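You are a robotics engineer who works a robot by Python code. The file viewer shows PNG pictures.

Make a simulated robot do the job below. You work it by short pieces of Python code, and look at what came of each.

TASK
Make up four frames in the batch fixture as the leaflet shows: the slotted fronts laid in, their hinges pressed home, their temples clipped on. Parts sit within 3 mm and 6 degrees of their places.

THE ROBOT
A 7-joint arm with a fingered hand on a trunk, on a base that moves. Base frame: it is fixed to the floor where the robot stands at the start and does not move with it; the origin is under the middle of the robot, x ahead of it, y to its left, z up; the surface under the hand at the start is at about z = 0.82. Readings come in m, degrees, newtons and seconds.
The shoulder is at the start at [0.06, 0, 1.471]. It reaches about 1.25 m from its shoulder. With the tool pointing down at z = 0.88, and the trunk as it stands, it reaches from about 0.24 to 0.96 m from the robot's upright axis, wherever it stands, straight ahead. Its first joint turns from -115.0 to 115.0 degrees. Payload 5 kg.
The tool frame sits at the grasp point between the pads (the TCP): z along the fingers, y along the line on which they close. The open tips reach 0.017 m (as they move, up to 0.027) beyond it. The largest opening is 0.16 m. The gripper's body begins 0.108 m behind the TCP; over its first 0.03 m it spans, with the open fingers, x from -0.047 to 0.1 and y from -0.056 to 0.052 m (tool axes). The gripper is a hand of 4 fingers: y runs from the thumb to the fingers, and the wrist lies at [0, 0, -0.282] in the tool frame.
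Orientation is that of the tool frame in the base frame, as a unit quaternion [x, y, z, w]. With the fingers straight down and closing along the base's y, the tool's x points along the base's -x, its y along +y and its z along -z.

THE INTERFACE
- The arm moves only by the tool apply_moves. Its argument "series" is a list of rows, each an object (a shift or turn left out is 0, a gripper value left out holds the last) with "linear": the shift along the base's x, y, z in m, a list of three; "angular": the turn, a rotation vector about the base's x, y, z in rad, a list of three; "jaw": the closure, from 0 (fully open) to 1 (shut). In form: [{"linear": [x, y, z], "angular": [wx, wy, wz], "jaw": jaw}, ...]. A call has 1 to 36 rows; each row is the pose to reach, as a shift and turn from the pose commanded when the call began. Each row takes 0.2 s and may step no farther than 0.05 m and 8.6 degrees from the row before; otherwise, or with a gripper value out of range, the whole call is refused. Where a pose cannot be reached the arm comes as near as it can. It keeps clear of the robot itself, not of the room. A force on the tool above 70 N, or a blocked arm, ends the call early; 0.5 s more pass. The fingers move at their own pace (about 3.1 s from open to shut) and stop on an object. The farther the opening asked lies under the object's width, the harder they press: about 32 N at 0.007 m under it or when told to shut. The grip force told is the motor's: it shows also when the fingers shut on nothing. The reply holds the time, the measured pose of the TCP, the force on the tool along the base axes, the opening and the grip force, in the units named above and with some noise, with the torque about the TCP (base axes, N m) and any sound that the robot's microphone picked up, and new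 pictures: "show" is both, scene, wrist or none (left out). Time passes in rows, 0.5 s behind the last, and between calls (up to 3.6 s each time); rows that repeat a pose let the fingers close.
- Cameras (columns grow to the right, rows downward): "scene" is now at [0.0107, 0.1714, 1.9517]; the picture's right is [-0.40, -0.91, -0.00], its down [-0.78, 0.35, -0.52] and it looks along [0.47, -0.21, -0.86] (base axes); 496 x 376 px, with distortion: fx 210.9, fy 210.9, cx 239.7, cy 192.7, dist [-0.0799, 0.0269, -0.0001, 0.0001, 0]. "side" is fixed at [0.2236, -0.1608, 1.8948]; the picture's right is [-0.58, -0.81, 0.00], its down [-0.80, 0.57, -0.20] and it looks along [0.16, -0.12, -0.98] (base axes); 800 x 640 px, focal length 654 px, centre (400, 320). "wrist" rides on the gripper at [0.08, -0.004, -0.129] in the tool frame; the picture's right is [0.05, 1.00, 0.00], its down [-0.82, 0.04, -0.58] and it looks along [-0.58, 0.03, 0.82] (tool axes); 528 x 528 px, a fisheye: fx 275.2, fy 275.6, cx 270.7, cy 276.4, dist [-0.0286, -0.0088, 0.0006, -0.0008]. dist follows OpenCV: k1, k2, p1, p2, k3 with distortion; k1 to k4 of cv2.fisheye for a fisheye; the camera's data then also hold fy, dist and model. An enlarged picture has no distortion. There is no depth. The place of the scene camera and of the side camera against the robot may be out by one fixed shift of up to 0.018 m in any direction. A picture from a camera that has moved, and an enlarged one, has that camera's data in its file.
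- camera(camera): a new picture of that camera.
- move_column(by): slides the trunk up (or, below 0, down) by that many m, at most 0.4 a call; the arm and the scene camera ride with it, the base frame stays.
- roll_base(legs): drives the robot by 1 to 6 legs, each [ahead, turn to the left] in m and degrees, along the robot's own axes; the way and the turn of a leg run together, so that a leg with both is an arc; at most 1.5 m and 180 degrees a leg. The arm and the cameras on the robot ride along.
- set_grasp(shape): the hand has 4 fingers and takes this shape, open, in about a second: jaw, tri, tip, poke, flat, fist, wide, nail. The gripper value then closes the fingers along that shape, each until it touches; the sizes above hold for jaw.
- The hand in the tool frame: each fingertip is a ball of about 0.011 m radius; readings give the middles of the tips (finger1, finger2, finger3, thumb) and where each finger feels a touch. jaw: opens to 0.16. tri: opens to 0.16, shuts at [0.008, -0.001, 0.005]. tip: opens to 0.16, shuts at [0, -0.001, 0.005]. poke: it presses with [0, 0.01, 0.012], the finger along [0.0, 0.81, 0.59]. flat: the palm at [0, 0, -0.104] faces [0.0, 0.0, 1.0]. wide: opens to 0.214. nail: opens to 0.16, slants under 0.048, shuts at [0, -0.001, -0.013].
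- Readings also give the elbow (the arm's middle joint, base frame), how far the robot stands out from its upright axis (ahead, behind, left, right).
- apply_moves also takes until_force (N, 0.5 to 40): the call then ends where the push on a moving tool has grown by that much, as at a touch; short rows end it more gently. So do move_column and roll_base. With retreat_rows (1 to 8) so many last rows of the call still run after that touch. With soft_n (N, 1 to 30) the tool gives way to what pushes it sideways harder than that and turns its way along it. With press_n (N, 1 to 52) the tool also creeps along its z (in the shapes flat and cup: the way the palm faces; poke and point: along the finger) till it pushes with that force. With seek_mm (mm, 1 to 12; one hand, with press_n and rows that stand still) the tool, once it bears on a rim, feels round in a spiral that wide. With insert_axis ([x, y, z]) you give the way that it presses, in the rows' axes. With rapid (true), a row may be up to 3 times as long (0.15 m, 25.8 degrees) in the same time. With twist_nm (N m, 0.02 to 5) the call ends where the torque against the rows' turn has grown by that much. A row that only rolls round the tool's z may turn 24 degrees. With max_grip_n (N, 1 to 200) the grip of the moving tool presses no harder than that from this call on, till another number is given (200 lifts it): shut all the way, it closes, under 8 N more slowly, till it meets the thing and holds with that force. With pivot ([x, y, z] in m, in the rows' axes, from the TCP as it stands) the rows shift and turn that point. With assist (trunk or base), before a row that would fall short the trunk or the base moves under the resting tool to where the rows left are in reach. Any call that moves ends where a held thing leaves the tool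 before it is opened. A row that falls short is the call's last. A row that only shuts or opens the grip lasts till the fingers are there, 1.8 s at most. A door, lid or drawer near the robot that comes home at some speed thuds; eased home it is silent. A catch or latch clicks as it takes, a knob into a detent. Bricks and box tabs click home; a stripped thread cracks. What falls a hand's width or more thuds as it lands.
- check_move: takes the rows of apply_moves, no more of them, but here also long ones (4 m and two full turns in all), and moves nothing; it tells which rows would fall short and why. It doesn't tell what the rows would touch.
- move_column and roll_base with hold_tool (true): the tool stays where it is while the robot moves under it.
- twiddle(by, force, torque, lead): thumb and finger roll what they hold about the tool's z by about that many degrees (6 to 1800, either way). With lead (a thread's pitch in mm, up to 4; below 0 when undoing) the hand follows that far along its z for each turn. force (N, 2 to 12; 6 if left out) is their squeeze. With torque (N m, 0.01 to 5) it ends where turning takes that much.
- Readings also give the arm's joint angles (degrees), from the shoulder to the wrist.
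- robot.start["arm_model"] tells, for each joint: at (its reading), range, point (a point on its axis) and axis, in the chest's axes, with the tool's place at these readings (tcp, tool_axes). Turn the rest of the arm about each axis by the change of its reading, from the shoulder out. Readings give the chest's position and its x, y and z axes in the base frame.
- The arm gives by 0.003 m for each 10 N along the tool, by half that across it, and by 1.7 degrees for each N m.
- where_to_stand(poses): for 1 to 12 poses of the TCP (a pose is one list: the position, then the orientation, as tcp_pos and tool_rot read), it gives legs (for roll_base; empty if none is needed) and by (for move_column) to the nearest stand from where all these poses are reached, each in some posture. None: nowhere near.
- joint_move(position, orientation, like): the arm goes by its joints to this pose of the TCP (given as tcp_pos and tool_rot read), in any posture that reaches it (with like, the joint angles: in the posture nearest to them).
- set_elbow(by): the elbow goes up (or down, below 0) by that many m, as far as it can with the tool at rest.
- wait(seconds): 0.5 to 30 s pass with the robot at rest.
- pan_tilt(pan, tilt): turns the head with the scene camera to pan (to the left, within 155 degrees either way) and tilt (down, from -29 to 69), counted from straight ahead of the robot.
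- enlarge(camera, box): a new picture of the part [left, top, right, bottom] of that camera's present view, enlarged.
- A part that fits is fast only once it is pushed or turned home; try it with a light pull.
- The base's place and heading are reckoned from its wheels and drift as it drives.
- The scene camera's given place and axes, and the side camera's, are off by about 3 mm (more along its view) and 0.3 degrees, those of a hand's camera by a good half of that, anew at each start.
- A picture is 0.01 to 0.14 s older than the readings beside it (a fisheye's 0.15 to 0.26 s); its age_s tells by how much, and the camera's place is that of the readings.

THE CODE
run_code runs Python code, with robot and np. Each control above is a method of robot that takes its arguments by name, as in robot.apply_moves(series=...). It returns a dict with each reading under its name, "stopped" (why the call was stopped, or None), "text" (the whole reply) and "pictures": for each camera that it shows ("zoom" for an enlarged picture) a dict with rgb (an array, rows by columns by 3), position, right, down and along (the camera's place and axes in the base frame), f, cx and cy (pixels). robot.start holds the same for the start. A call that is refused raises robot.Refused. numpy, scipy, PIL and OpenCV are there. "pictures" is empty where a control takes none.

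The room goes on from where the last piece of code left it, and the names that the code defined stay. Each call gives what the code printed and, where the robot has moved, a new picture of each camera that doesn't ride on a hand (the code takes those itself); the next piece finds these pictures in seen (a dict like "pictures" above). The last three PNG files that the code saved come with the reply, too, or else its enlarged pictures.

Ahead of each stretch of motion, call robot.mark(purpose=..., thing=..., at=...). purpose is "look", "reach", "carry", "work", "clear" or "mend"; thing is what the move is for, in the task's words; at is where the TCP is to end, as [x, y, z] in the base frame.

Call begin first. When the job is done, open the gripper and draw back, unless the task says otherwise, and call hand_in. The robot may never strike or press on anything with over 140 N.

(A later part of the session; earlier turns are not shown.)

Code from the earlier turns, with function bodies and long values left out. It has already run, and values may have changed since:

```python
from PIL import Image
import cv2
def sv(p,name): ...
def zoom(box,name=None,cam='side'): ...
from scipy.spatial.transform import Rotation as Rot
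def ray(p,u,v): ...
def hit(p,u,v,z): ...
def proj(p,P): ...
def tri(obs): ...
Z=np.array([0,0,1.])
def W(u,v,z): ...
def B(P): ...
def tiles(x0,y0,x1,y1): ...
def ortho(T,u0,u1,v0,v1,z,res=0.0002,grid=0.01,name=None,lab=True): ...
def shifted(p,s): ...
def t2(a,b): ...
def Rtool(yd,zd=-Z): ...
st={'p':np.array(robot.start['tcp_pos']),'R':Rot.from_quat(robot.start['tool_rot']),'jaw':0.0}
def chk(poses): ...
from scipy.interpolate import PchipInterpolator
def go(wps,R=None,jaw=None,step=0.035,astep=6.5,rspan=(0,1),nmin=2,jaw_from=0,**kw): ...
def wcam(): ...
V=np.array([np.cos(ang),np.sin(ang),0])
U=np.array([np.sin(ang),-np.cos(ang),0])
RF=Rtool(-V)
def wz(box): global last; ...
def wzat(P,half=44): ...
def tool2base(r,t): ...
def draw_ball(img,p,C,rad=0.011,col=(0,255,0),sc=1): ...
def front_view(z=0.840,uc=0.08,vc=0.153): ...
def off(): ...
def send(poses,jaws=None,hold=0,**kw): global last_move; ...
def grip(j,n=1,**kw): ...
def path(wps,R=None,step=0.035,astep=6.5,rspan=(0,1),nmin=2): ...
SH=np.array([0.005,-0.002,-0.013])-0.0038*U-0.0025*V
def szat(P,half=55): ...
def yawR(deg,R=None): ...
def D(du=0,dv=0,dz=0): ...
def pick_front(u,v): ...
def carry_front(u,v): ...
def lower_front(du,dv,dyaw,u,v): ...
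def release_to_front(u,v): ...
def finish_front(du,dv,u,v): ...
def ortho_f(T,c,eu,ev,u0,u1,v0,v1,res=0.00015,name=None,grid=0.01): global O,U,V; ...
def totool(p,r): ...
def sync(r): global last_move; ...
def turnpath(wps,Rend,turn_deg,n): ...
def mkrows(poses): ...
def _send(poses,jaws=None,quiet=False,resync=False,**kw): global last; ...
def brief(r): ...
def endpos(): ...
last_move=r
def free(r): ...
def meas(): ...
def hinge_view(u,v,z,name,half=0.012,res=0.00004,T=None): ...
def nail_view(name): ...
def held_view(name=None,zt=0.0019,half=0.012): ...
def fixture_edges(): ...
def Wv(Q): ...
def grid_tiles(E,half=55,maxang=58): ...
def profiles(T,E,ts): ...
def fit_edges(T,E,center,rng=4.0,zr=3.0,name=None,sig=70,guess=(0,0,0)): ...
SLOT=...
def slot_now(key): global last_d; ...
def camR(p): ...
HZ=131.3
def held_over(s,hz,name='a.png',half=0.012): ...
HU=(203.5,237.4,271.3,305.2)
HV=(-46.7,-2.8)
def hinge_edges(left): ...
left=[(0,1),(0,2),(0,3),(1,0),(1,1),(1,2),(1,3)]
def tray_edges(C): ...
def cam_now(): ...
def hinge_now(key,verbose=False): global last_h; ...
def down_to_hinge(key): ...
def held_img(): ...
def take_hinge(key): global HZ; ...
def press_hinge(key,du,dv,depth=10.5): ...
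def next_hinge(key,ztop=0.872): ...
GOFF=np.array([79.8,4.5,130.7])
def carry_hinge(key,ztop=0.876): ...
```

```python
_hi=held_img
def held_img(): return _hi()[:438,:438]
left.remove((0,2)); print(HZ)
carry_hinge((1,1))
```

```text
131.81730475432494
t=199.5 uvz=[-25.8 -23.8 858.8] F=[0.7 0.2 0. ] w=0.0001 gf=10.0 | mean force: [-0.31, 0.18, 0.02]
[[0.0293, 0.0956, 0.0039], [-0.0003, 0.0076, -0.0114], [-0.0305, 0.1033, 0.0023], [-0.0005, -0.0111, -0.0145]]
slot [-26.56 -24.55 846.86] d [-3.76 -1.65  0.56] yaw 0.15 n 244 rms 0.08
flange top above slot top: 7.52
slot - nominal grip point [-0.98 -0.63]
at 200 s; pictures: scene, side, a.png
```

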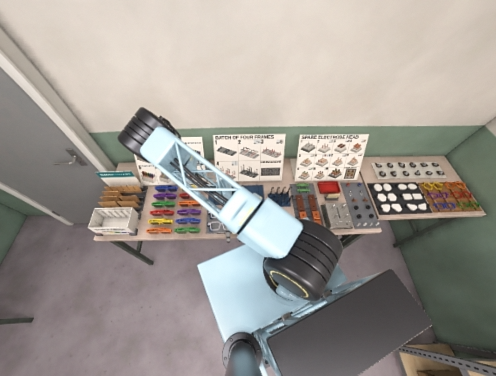

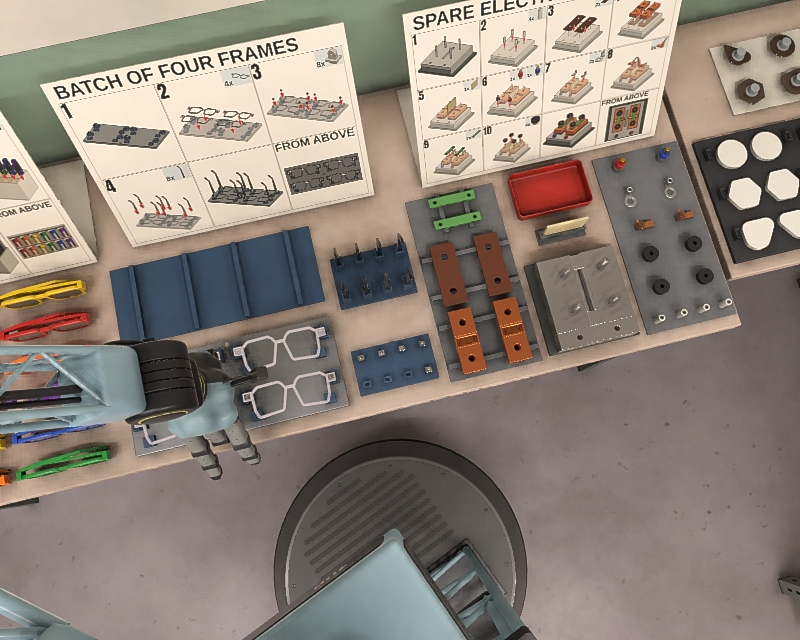

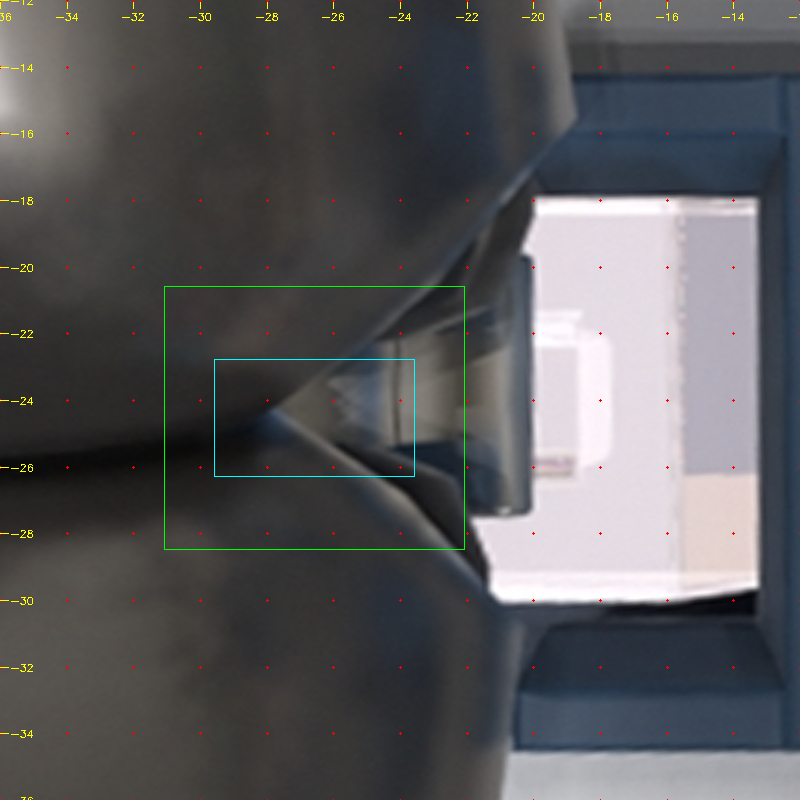

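```python
if press_hinge((1,1),-1.3,-0.7,depth=12): next_hinge((0,3))
```

```text
t=203.4 uvz=[-27.6 -25.2 849.3] F=[ 0.7 -0.9  1.6] w=0.0001 gf=9.9 | touch: [-, [-0.0008, 0.0015, -0.0025], -, [0.0, -0.0035, -0.0017]] | heard: snap | stopped in row 17: the force on the tool changed by as much as was asked; the commanded pose now lies on the row's line, as far along as the tool got
slot [-28.3  -23.81 848.66] d [-5.5  -0.91  2.36] yaw 0.00 n 213 rms 0.07
flange top above slot top: -0.68
t=204.9 uvz=[-27.7 -25.1 849.3] F=[-0.  -0.2  0.1] w=0.0062 gf=0.0 | mean force: [-0.08, 0.04, 0.32]
t=209.2 uvz=[302.1 -48.3 851.8] F=[ 0.  -0.3 -0.4] w=0.0063 gf=0.0 | mean force: [0.31, 0.15, 0.04]
hinge [303.06 -47.2  837.66] yaw 0.06 n 47 rms 0.03
move [ -0.    0.8 -11.8]
t=210.8 uvz=[301.8 -46.7 839.2] F=[ 0.2 -0.   0.5] w=0.0063 gf=0.0 | mean force: [-0.03, 0.12, 0.15]
hinge [303.36 -47.51 836.2 ] yaw 0.07 n 47 rms 0.03
left [ 0.16 -0.61  0.  ]
at 211 s; pictures: scene, side, c.png, a.png
```

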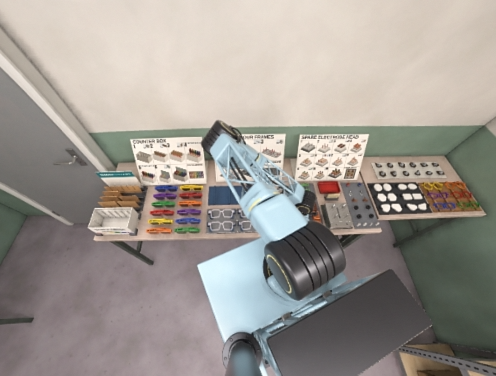

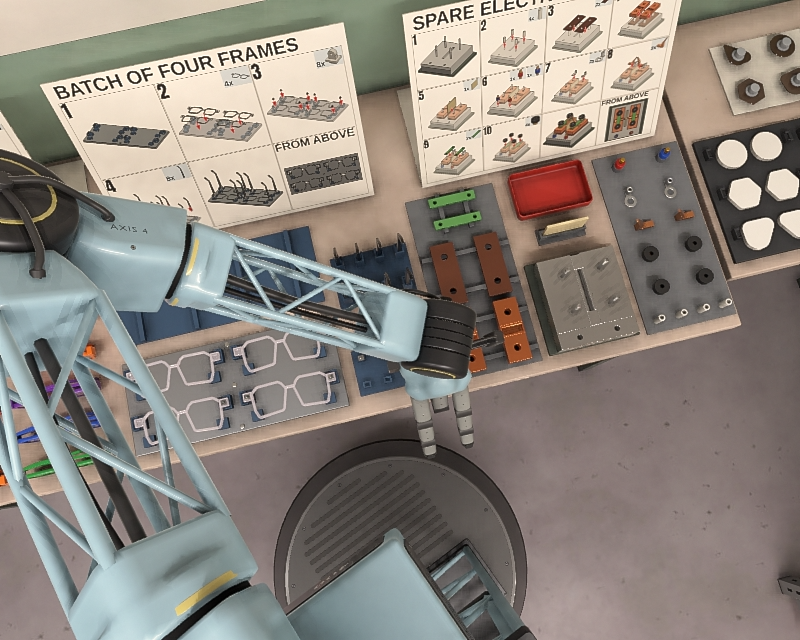

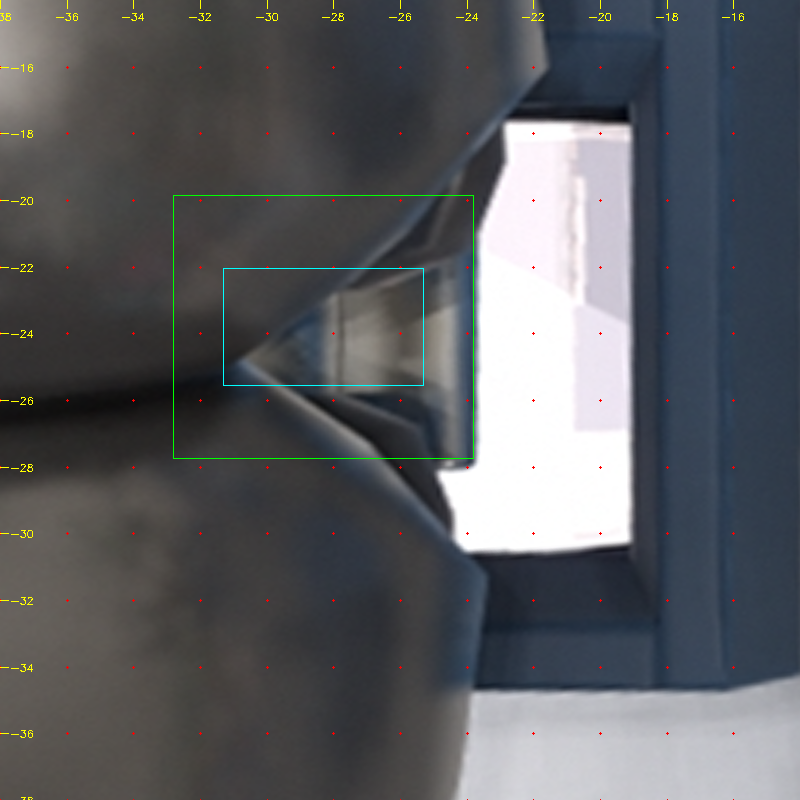

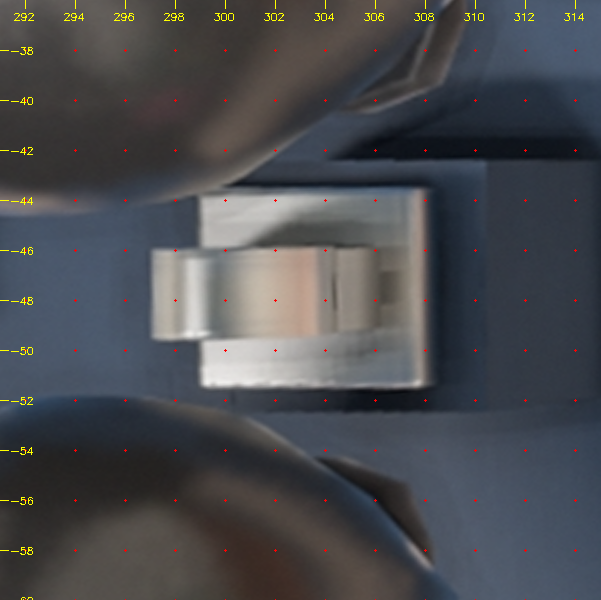

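```python
if take_hinge((0,3)): carry_hinge((1,0))
```

```text
hinge [303.33 -47.49 836.15] yaw 0.08 n 45 rms 0.03
t=211.9 uvz=[301.8 -46.8 839.3] F=[-0.3  0.2  0.5] w=0.0001 gf=8.5 | mean force: [-0.23, -0.1, 0.15] | touch: [-, [-0.0001, 0.0014, -0.0024], -, [-0.0008, -0.0029, -0.0025]]
t=213.4 uvz=[301.7 -47.5 849.1] F=[-0.5  0.2  0.5] w=0.0001 gf=9.6 | touch: [-, [-0.0003, 0.0009, -0.0019], -, [0.0001, -0.0016, -0.0013]]
HZ 130.8 chroma -0.014 -0.010 [[0.0296, 0.095, 0.0044], [-0.0008, 0.0084, -0.011], [-0.0304, 0.0973, 0.0036], [0.0003, -0.0117, -0.014]]
t=218.3 uvz=[-160.4  -25.9  858.5] F=[-0.   0.5  0.1] w=0.0001 gf=9.9 | mean force: [-0.07, -0.07, -0.11] | touch: [-, [-0.0006, 0.0004, -0.0022], -, [0.001, -0.0022, -0.0021]]
[[0.0296, 0.095, 0.0044], [-0.0008, 0.0084, -0.011], [-0.0295, 0.0951, 0.0039], [0.0003, -0.0117, -0.014]]
slot [-162.65  -23.47  846.42] d [-5.05 -0.67  0.12] yaw -0.02 n 120 rms 0.14
flange top above slot top: 9.92
slot - nominal grip point [-1.87 -0.07]
at 218 s; pictures: scene, side, b.png, a.png
```

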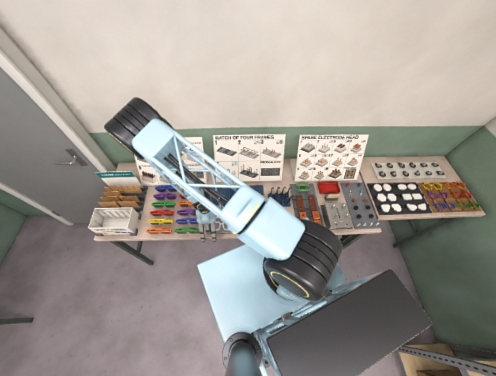

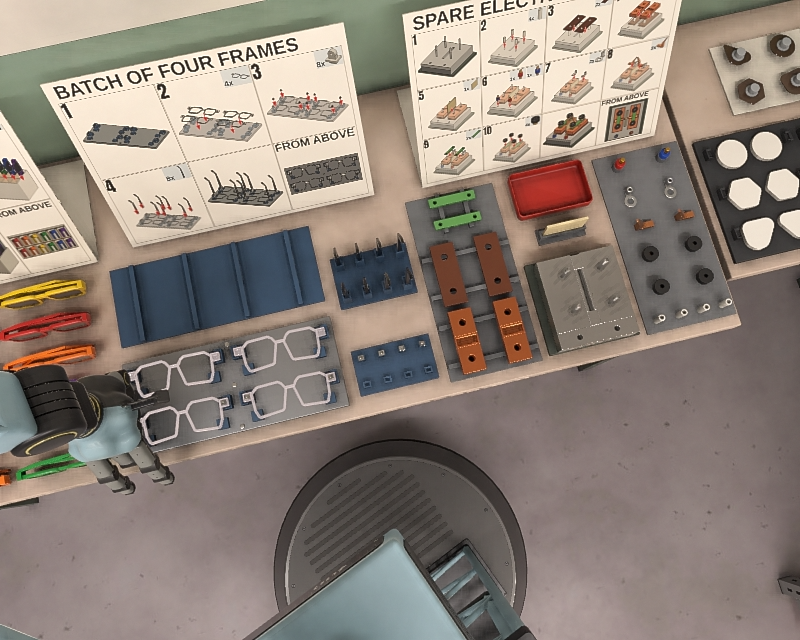

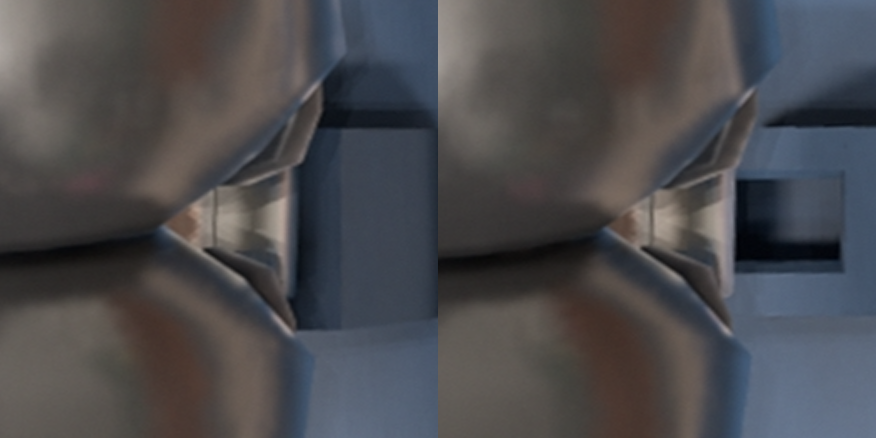

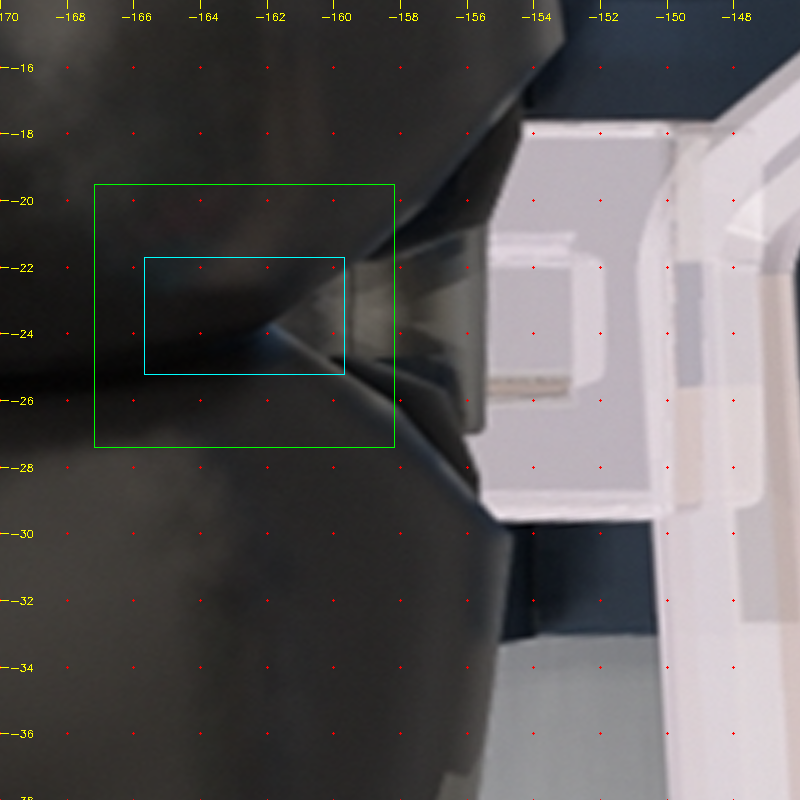

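```python
if press_hinge((1,0),-1.5,-0.7,depth=14): next_hinge((1,0))
```

```text
t=222.7 uvz=[-162.8  -24.7  849.2] F=[-0.7  0.3  1.8] w=0.0001 gf=10.0 | touch: [-, [-0.0003, 0.0005, -0.0018], -, [-0.0001, -0.0018, -0.0017]] | heard: snap | stopped in row 19: the force on the tool changed by as much as was asked; the commanded pose now lies on the row's line, as far along as the tool got
slot [-162.49  -24.85  845.58] d [-4.89 -2.05 -0.72] yaw 0.03 n 99 rms 0.13
flange top above slot top: 1.26
t=224.2 uvz=[-162.8  -24.7  848.8] F=[ 0.7 -0.8  0.8] w=0.0068 gf=0.0 | mean force: [0.08, -0.11, 0.78]
t=228.7 uvz=[200.3  -5.3 850. ] F=[ 0.2  0.2 -0.4] w=0.0069 gf=0.0 | mean force: [-0.18, -0.14, -0.29]
hinge [201.12  -3.52 836.59] yaw 0.07 n 87 rms 0.04
move [ -0.2   0.2 -10.2]
t=230.1 uvz=[198.7  -3.1 840.4] F=[ 1.  -0.4  0.1] w=0.0069 gf=0.1 | mean force: [-0.21, 0.11, 0.05]
hinge [201.46  -3.77 836.49] yaw 0.14 n 87 rms 0.03
left [ 0.96 -0.69 -0.61]
at 230 s; pictures: scene, side, c.png, a.png
```

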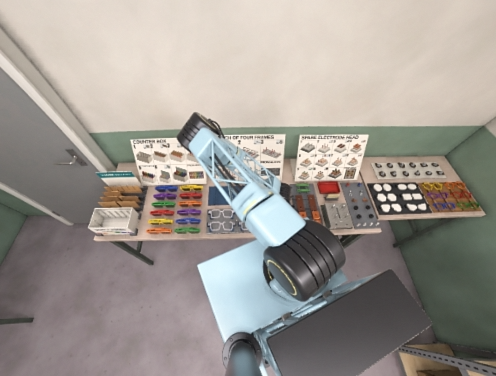

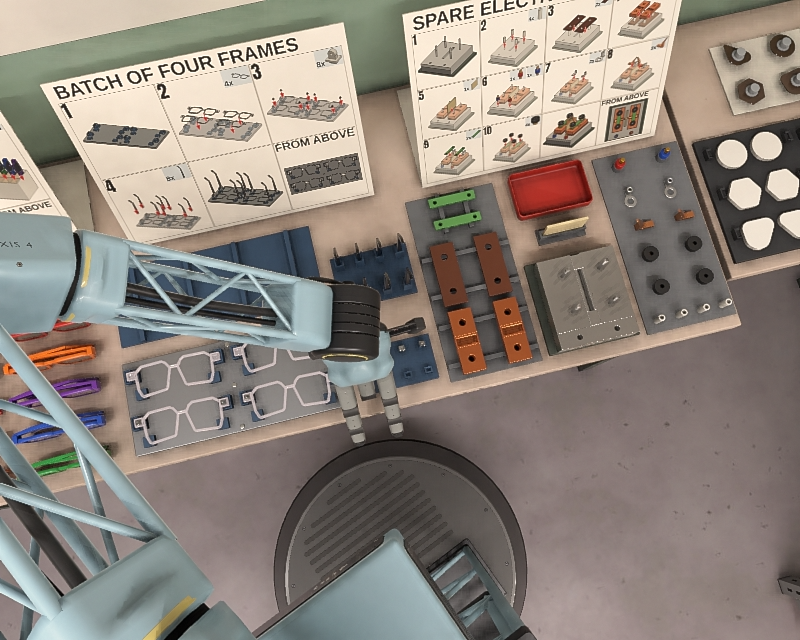

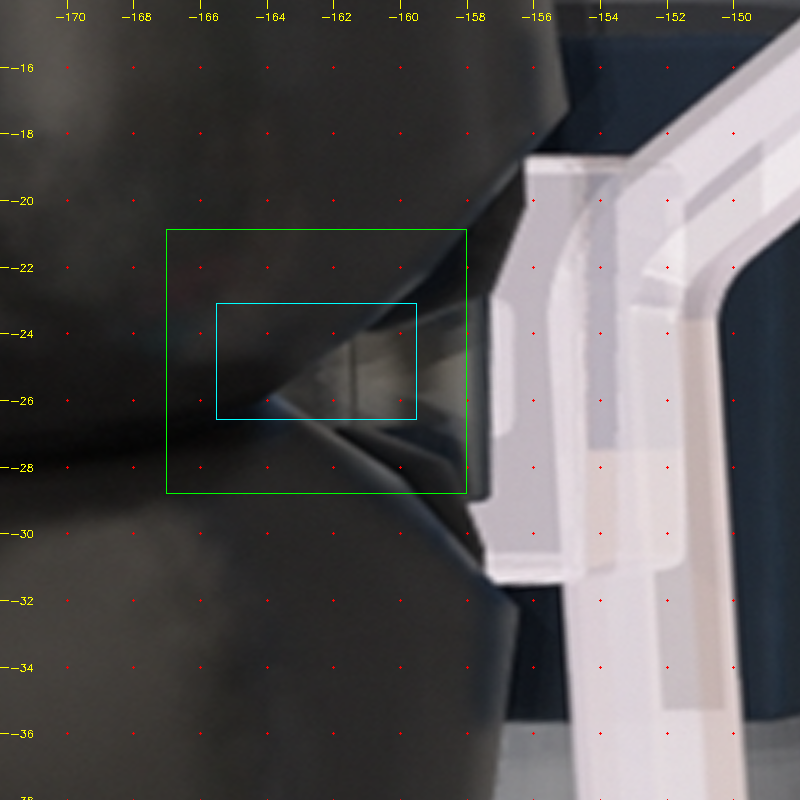

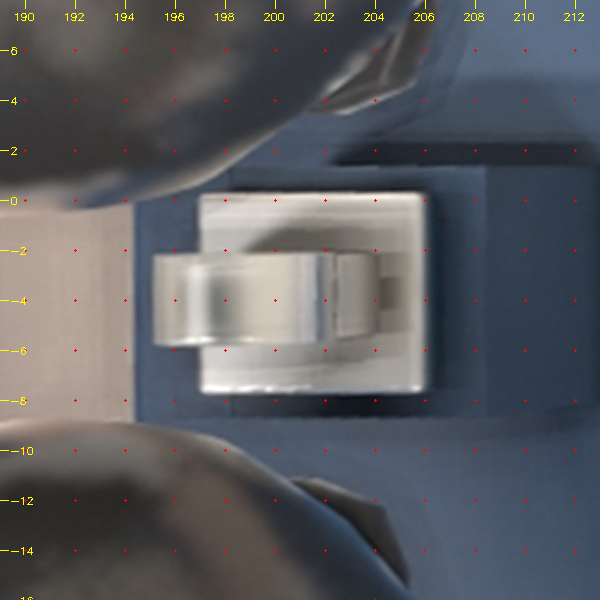

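```python
RB=Rtool(V)
def swing(wps,Rend,turn,n=33,span=(0.06,0.93)):
    P=np.array([st['p']]+[np.array(w) for w in wps]); d=np.r_[0,np.cumsum(np.maximum(np.linalg.norm(np.diff(P,axis=0),axis=1),1e-6))]
    f=PchipInterpolator(d,np.array([B(p) for p in P])); t=np.arange(1,n+1)/n; s=0.15*t+0.85*(3*t**2-2*t**3)
    x=np.clip((t-span[0])/(span[1]-span[0]),0,1); a=0.6*x+0.4*(3*x**2-2*x**3)
    Rm=Rot.from_rotvec([0,0,np.radians(turn)])*st['R']; rest=(Rend*Rm.inv()).as_rotvec()
    return [(W(*f(si*d[-1])),Rot.from_rotvec(rest*ai)*Rot.from_rotvec([0,0,np.radians(turn)*ai])*st['R']) for si,ai in zip(s,a)]
def held_over(s,hz,name='a.png',half=0.012):
    p=wcam(); Rc=camR(p); P=np.array(p['position'])+Rc.apply([-0.0828+0.006,0.0045,0]); P[2]=p['position'][2]-hz/1000; T=[wzat(P,44)]; b=B(P)
    u0=np.floor((b[0]-half)*500)/500; v0=np.floor((b[1]-half)*500)/500; res=0.00003
    ortho(T,u0,u0+2*half,v0,v0+2*half,P[2],res,grid=0.002,name=name)
    im=np.array(Image.open(name)); f=lambda u,v:(int((u/1000-u0)/res),int((v0+2*half-v/1000)/res))
    cv2.rectangle(im,f(s[0]-4.5,s[1]-3.95),f(s[0]+4.5,s[1]+3.95),(0,255,0),1); cv2.rectangle(im,f(s[0]-3,s[1]-1.75),f(s[0]+3,s[1]+1.75),(0,255,255),1)
    Image.fromarray(im).save(name); print('flange top above slot top: %.2f'%(P[2]*1000-s[2]),'cam',(B(p['position'])*1000).round(1))
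def carry_far(key,du=-3.5,dv=-0.3):
    tu=(SLOT[key][0]+du)/1000; tv=(SLOT[key][1]+dv)/1000; c=B(st['p'])
    robot.mark(purpose='carry',thing='hinge',at=list(W(tu,tv,0.849)))
    L=c[0]-tu
    pp=swing([W(c[0]-0.004,c[1],0.872),W(c[0]-min(0.035,0.4*L),c[1],0.886),W(tu+min(0.03,0.1*L),0.028,0.886),W(tu,tv-0.002,0.870),W(tu,tv,0.858)],RB,-180)
    t=robot.check_move(series=mkrows(pp))['text']
    if not t.startswith('every'): print(t); return
    r=send(pp,hold=3); print(r['fingertips'],r['joint angles'])
    s=slot_now(key); held_over(s,HZ)
if take_hinge((1,0)): carry_far((0,0))
```

```text
hinge [201.48  -3.75 836.5 ] yaw 0.13 n 86 rms 0.03
t=231.2 uvz=[198.8  -3.2 840.5] F=[-0.4 -0.7  0.4] w=0.0001 gf=9.7 | mean force: [0.01, -0.12, 0.01]
t=232.7 uvz=[199.7  -4.9 848.8] F=[-0.5  0.4 -0.4] w=0.0001 gf=10.3 | touch: [-, -, -, [-0.0004, -0.0028, -0.0067]]
HZ 131.3 chroma -0.031 -0.028 [[0.0303, 0.0968, 0.0036], [-0.0003, 0.0073, -0.0121], [-0.0298, 0.0954, 0.0038], [0.0, -0.0118, -0.0142]]
t=240.1 uvz=[-161.    52.5  857.7] F=[0.1 0.6 0.1] w=0.0001 gf=10.6 | mean force: [-0.32, 0.1, -0.06]
[[0.0298, 0.0955, 0.0047], [-0.0003, 0.0073, -0.0121], [-0.0298, 0.0954, 0.0038], [0.0, -0.0118, -0.0142]] [-12.6, 70.1, 0.3, 110.2, 22.4, -0.4, 12.3]
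slot [-165.19   51.04  846.78] d [-7.59 -1.16  0.48] yaw 0.04 n 185 rms 0.07
flange top above slot top: 7.62 cam [-241.4   46.8  985.7]
at 240 s; pictures: scene, side, b.png, a.png
```

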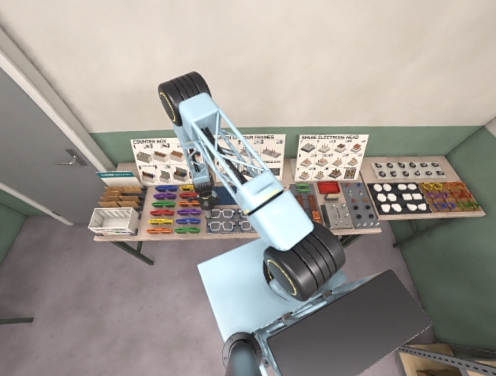

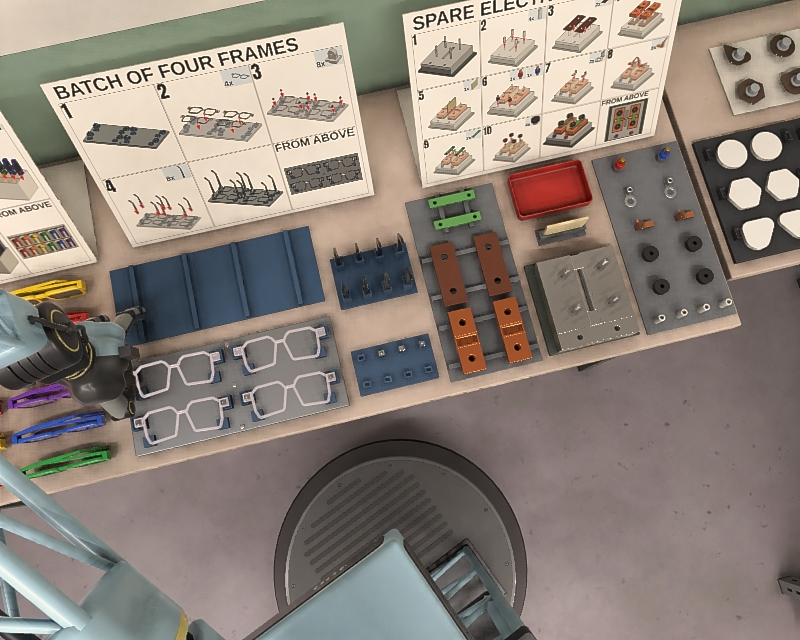

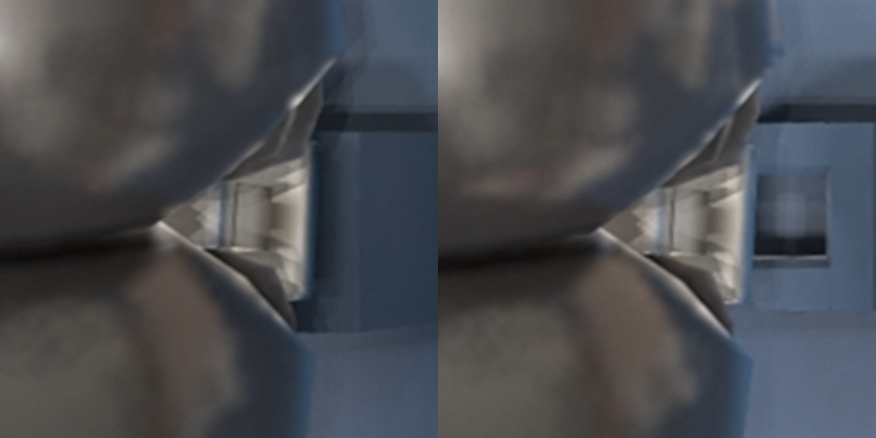

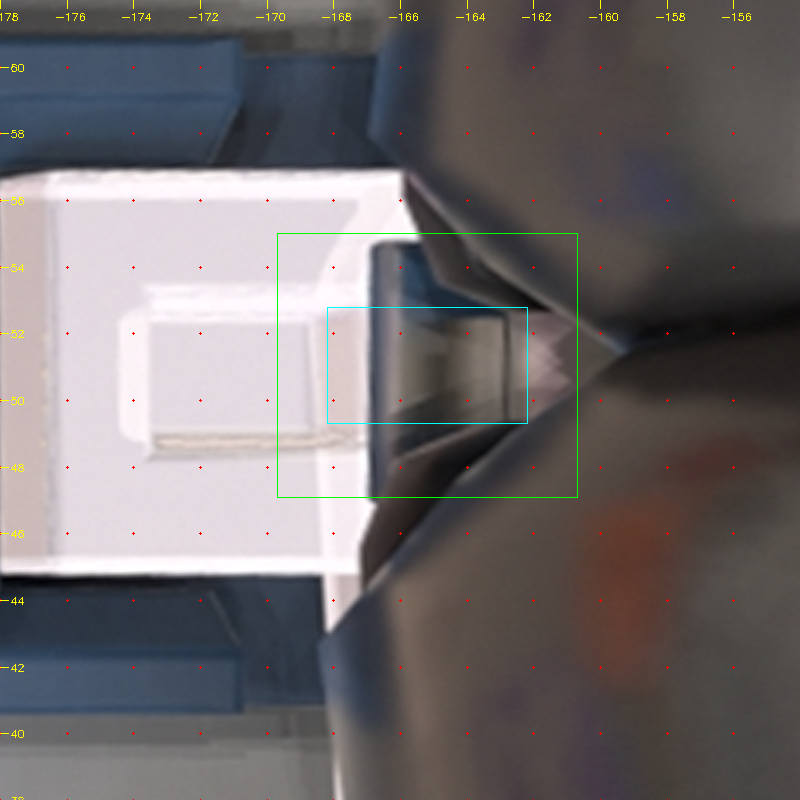

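```python
Tt=[wzat(W(u,v,0.84),55) for u in (-0.24,-0.19) for v in (0.10,0.15,0.20)]
ortho(Tt,-0.30,-0.12,0.06,0.24,0.835,0.0002,name='a.png'); sv(wcam(),'b.png')
print([ (B(tool2base(last_move,t))*1000).round(0) for t in last_move['fingertips']])
ortho(shifted(robot.start['pictures']['side'],SH),-0.30,-0.12,0.06,0.24,0.835,0.0002,name='c.png');
```

```text
[array([-191.,  148.,  853.]), array([-161.,   60.,  870.]), array([-132.,  148.,  854.]), array([-161.,   41.,  872.])]
at 240 s; pictures: a.png, b.png, c.png
```

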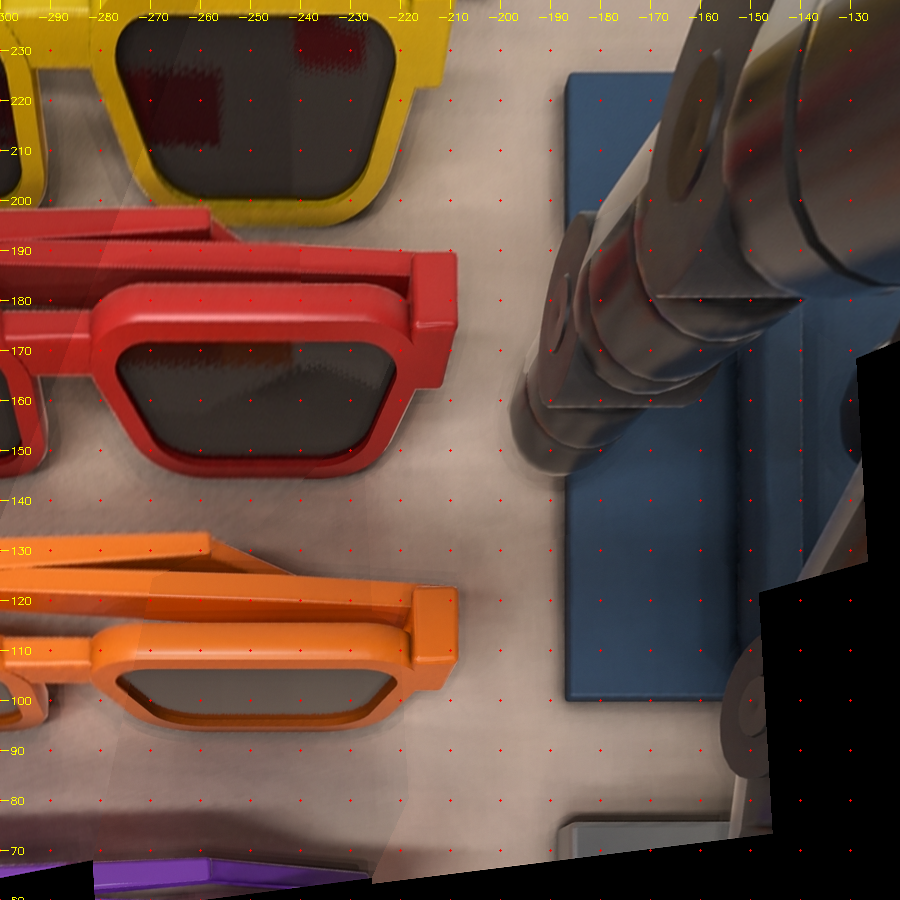

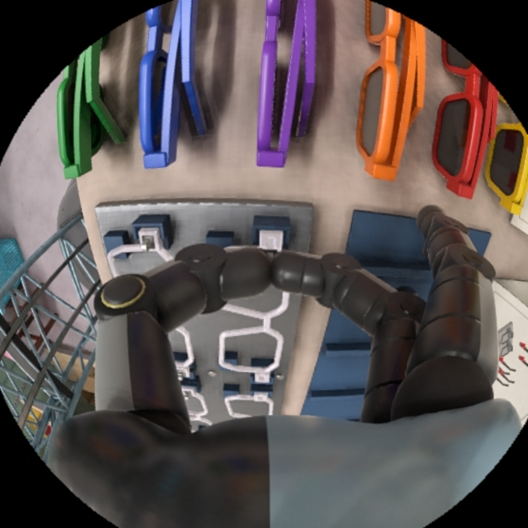

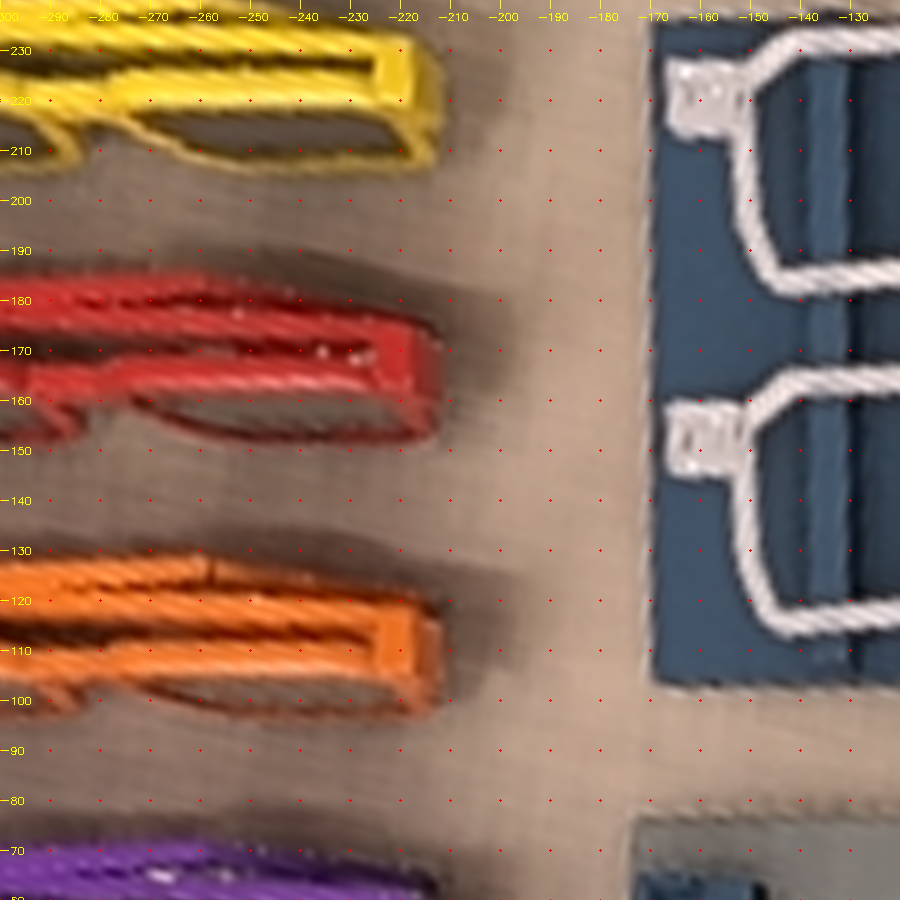

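```python
def press_hinge(key,du,dv,depth=10.5,f=8):
    R=RB if key[0]==0 else RF
    p0=st['p']+D(du,dv,0); robot.mark(purpose='work',thing='hinge',at=list(p0+D(dz=-6)))
    r=send([(st['p']+D(du,dv,0)*0.6,R),(p0,R),(p0,R)]+[(p0+D(dz=-z),R) for z in np.arange(0.8,depth,0.8)],until_force=f,hold=1)
    s=slot_now(key); held_over(s,HZ,'c.png')
    return 'snap' in r['text']
ok=press_hinge((0,0),-3.9,0.2,depth=12); print(ok,last_move['fingertips'])
```

```text
t=244.4 uvz=[-163.9   51.8  850.2] F=[1.4 0.1 1.7] w=0.0001 gf=9.9 | touch: [-, [-0.0004, 0.0014, -0.0034], -, [0.0005, -0.0031, -0.0027]] | heard: snap | stopped in row 18: the force on the tool changed by as much as was asked; the commanded pose now lies on the row's line, as far along as the tool got
slot [-165.18   52.38  846.75] d [-7.58  0.18  0.45] yaw 0.05 n 161 rms 0.07
flange top above slot top: -0.25 cam [-244.5   48.6  977.8]
True [[0.0298, 0.0955, 0.0047], [-0.0003, 0.0073, -0.0121], [-0.0298, 0.0954, 0.0038], [0.0004, -0.0107, -0.0142]]
at 244 s; pictures: scene, side, c.png
```

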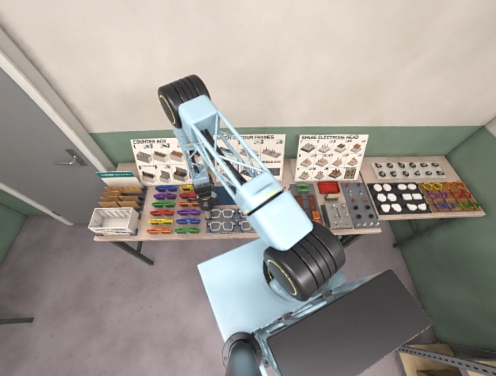

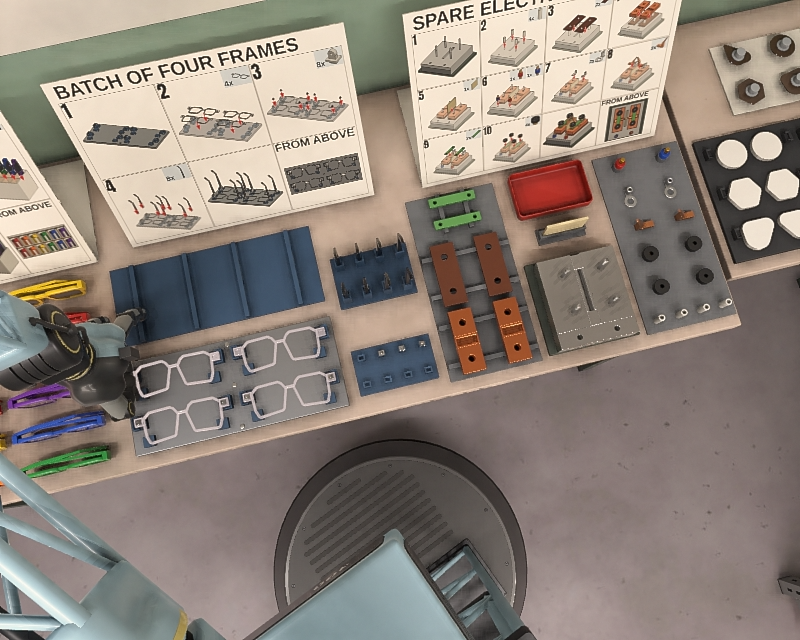

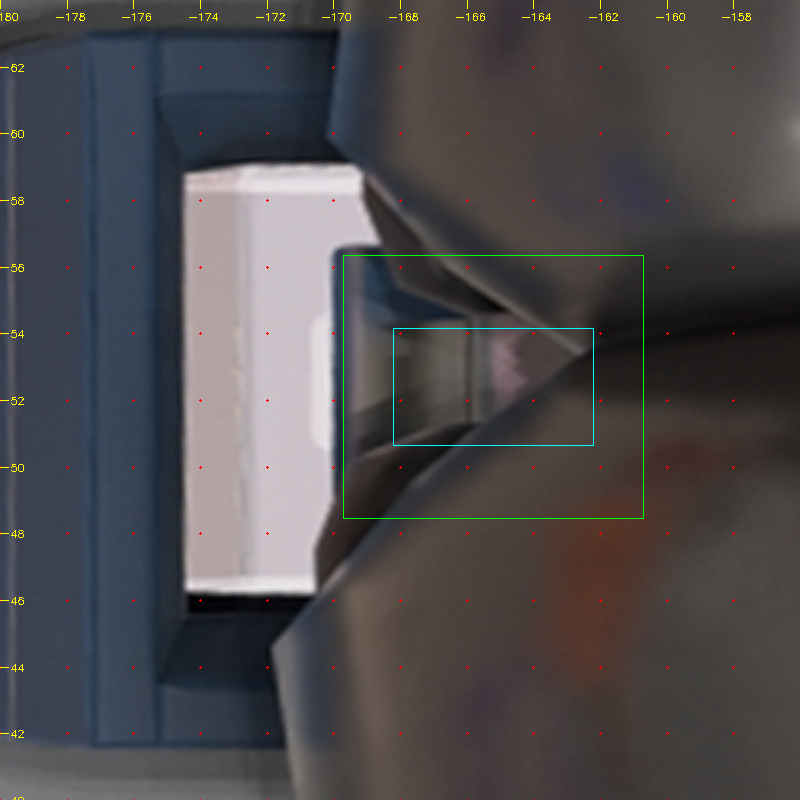

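```python
def next_hinge_far(key):
    c=B(st['p']); robot.mark(purpose='clear',thing='hinge',at=list(W(c[0],c[1],0.87)))
    r=grip(0.955,1)
    if not free(r): return None,r
    tu,tv=(HU[key[1]]-2.6)/1000,(HV[key[0]]-1.6)/1000
    robot.mark(purpose='reach',thing='hinge',at=list(W(tu,tv,0.839)))
    L=tu-c[0]
    pp=swing([W(c[0],c[1],0.868),W(c[0]+0.015,c[1]-0.004,0.888),W(c[0]+0.45*L,0.005,0.890),W(tu-0.03,tv,0.880),W(tu-0.003,tv,0.862),W(tu,tv,0.850)],RF,180,span=(0.13,0.95))
    t=robot.check_move(series=mkrows(pp))['text']
    if not t.startswith('every'): print(t); return None,r
    r=send(pp,hold=3)
    return down_to_hinge(key)
def good(d,r): return d is not None and not r['stopped'] and abs(d[0])<1.5 and abs(d[1])<1.0 and abs(d[2])<1.0
d,r=next_hinge_far((1,1))
if good(d,r) and take_hinge((1,1)): carry_far((0,1),du=-6.5)
```

```text
t=245.8 uvz=[-164.1   51.8  849.8] F=[-0.6  0.2  0.4] w=0.0072 gf=0.2 | mean force: [0.14, -0.17, 0.53]
t=253.1 uvz=[234.6  -3.8 849.3] F=[ 0.8 -0.1 -0.2] w=0.0073 gf=0.0 | mean force: [0.01, 0.21, -0.04]
hinge [234.44  -3.26 837.28] yaw 0.05 n 77 rms 0.03
move [ 0.1 -0.5 -9.6]
t=254.5 uvz=[233.4  -4.2 839.3] F=[-0.5  0.2  0.9] w=0.0073 gf=0.1 | mean force: [-0.07, -0.1, 0.21]
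hinge [234.09  -4.67 836.99] yaw 0.14 n 67 rms 0.05
left [0.51 0.55 0.19]
hinge [234.11  -4.67 837.  ] yaw 0.13 n 72 rms 0.04
t=255.6 uvz=[233.6  -4.3 839.5] F=[ 0.7 -0.1  0.5] w=0.0000 gf=9.8 | mean force: [0.02, -0.16, -0.05]
t=257.1 uvz=[233.5  -5.4 848.1] F=[ 0.7 -0.1  0.5] w=0.0000 gf=10.3
HZ 130.5 chroma -0.028 -0.023 [[0.0303, 0.0956, 0.004], [-0.0003, 0.008, -0.0114], [-0.0301, 0.097, 0.0042], [0.0006, -0.0113, -0.0141]]
t=264.5 uvz=[-29.8  51.5 856.1] F=[-0.5 -0.2 -0.5] w=0.0000 gf=9.8 | mean force: [0.42, -0.11, -0.09]
[[0.03, 0.095, 0.0048], [-0.0003, 0.008, -0.0114], [-0.0299, 0.0947, 0.0056], [0.0006, -0.0113, -0.0141]] [2.6, 70.2, 2.1, 118.1, 12.4, -8.8, 7.7]
slot [-29.89  52.53 846.39] d [-7.09  0.53  0.09] yaw 0.15 n 186 rms 0.12
flange top above slot top: 8.11 cam [-110.4   47.4  985. ]
at 265 s; pictures: scene, side, b.png, a.png
```

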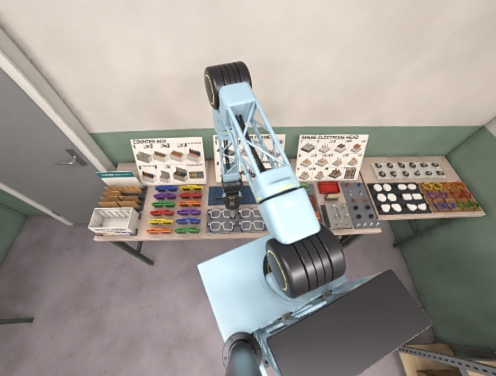

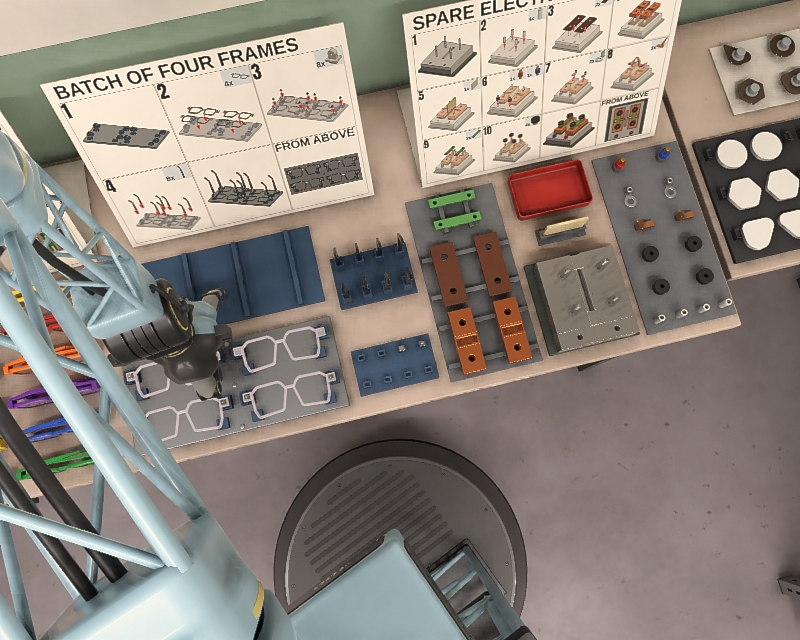

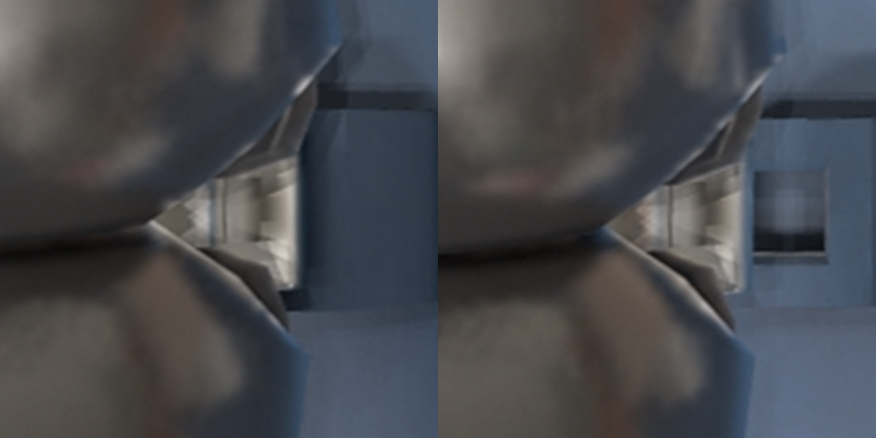

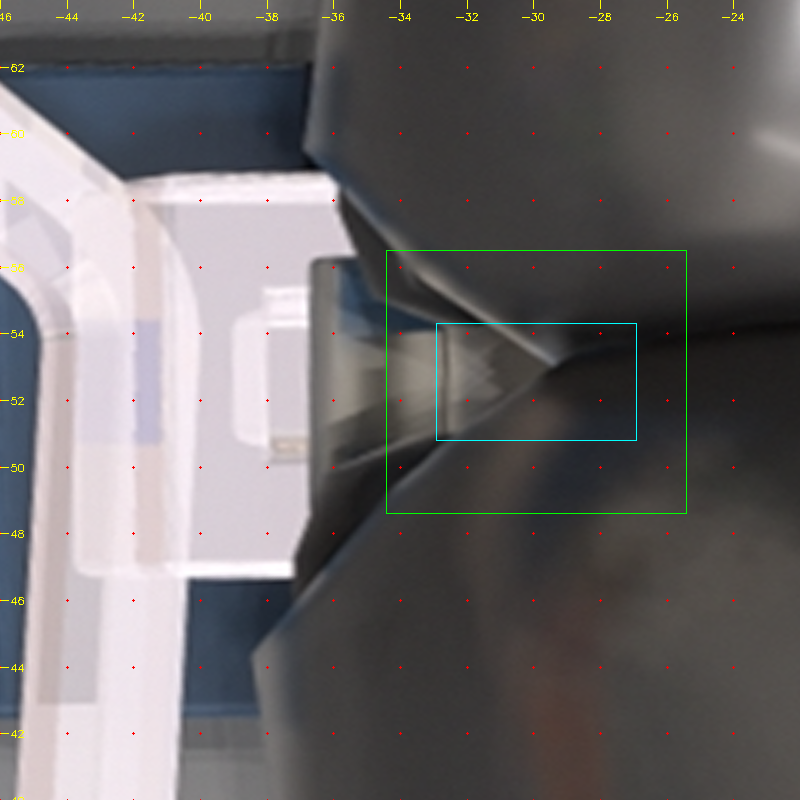

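```python
if press_hinge((0,1),1.5,0.6,depth=12.5):
    d,r=next_hinge_far((1,2))
    if good(d,r) and take_hinge((1,2)): carry_far((0,2),du=-5.2,dv=0.1)
```

```text
t=268.5 uvz=[-29.2  51.8 848.5] F=[ 1. -0.  3.] w=0.0000 gf=9.7 | heard: snap | stopped in row 17: the force on the tool changed by as much as was asked; the commanded pose now lies on the row's line, as far along as the tool got
slot [-30.69  52.58 846.33] d [-7.89  0.58  0.03] yaw 0.07 n 164 rms 0.12
flange top above slot top: 1.88 cam [-109.5   48.7  978.7]
t=269.6 uvz=[-27.8  52.7 850.1] F=[-0.2  0.6  0.7] w=0.0068 gf=0.0 | mean force: [0.0, -0.3, 0.72]
t=276.9 uvz=[268.6  -2.9 850.1] F=[-0.3 -0.1 -0.8] w=0.0071 gf=0.1 | mean force: [-0.26, 0.17, -0.08]
hinge [268.16  -2.6  836.71] yaw 0.09 n 76 rms 0.03
move [ -1.    0.3 -10.9]
t=278.5 uvz=[268.2  -2.8 840.8] F=[-0.2 -1.1  0.7] w=0.0071 gf=0.1 | mean force: [-0.11, -0.45, 0.16]
hinge [269.81  -3.42 837.11] yaw 0.18 n 77 rms 0.04
left [ 0.31  0.   -0.09]
hinge [269.8   -3.42 837.11] yaw 0.17 n 79 rms 0.04
t=279.6 uvz=[268.1  -2.8 840.8] F=[-0.5  0.4 -0.5] w=0.0000 gf=10.0 | mean force: [0.14, -0.22, 0.25] | touch: [-, [0.0004, 0.0014, -0.0012], -, [-0.0007, -0.002, -0.0031]]
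t=280.8 uvz=[268.7  -3.1 849.5] F=[-0.7  0.8  0.4] w=0.0000 gf=10.0 | touch: [-, [0.0, 0.0012, -0.0025], -, [0.0006, -0.002, -0.0021]]
HZ 130.8 chroma -0.025 0.006 [[0.03, 0.0981, 0.0022], [-0.0001, 0.0078, -0.0107], [-0.0299, 0.0976, 0.0042], [-0.0005, -0.0112, -0.0139]]
t=288.1 uvz=[ 10.3  53.4 858.4] F=[-0.3  0.8  0.2] w=0.0000 gf=9.9 | mean force: [0.39, 0.03, 0.03] | touch: [-, [0.0001, 0.0006, -0.0023], -, [0.0003, -0.0021, -0.0017]]
[[0.0295, 0.0946, 0.0037], [-0.0001, 0.0078, -0.0107], [-0.0299, 0.0976, 0.0042], [-0.0005, -0.0112, -0.0139]] [7.5, 70.0, 1.9, 119.7, 8.6, -9.8, 6.5]
slot [  7.74  51.98 847.15] d [-7.06 -0.02  0.85] yaw 0.02 n 233 rms 0.09
flange top above slot top: 10.26 cam [-69.7  48.3 988.2]
at 288 s; pictures: scene, side, c.png, b.png, a.png
```

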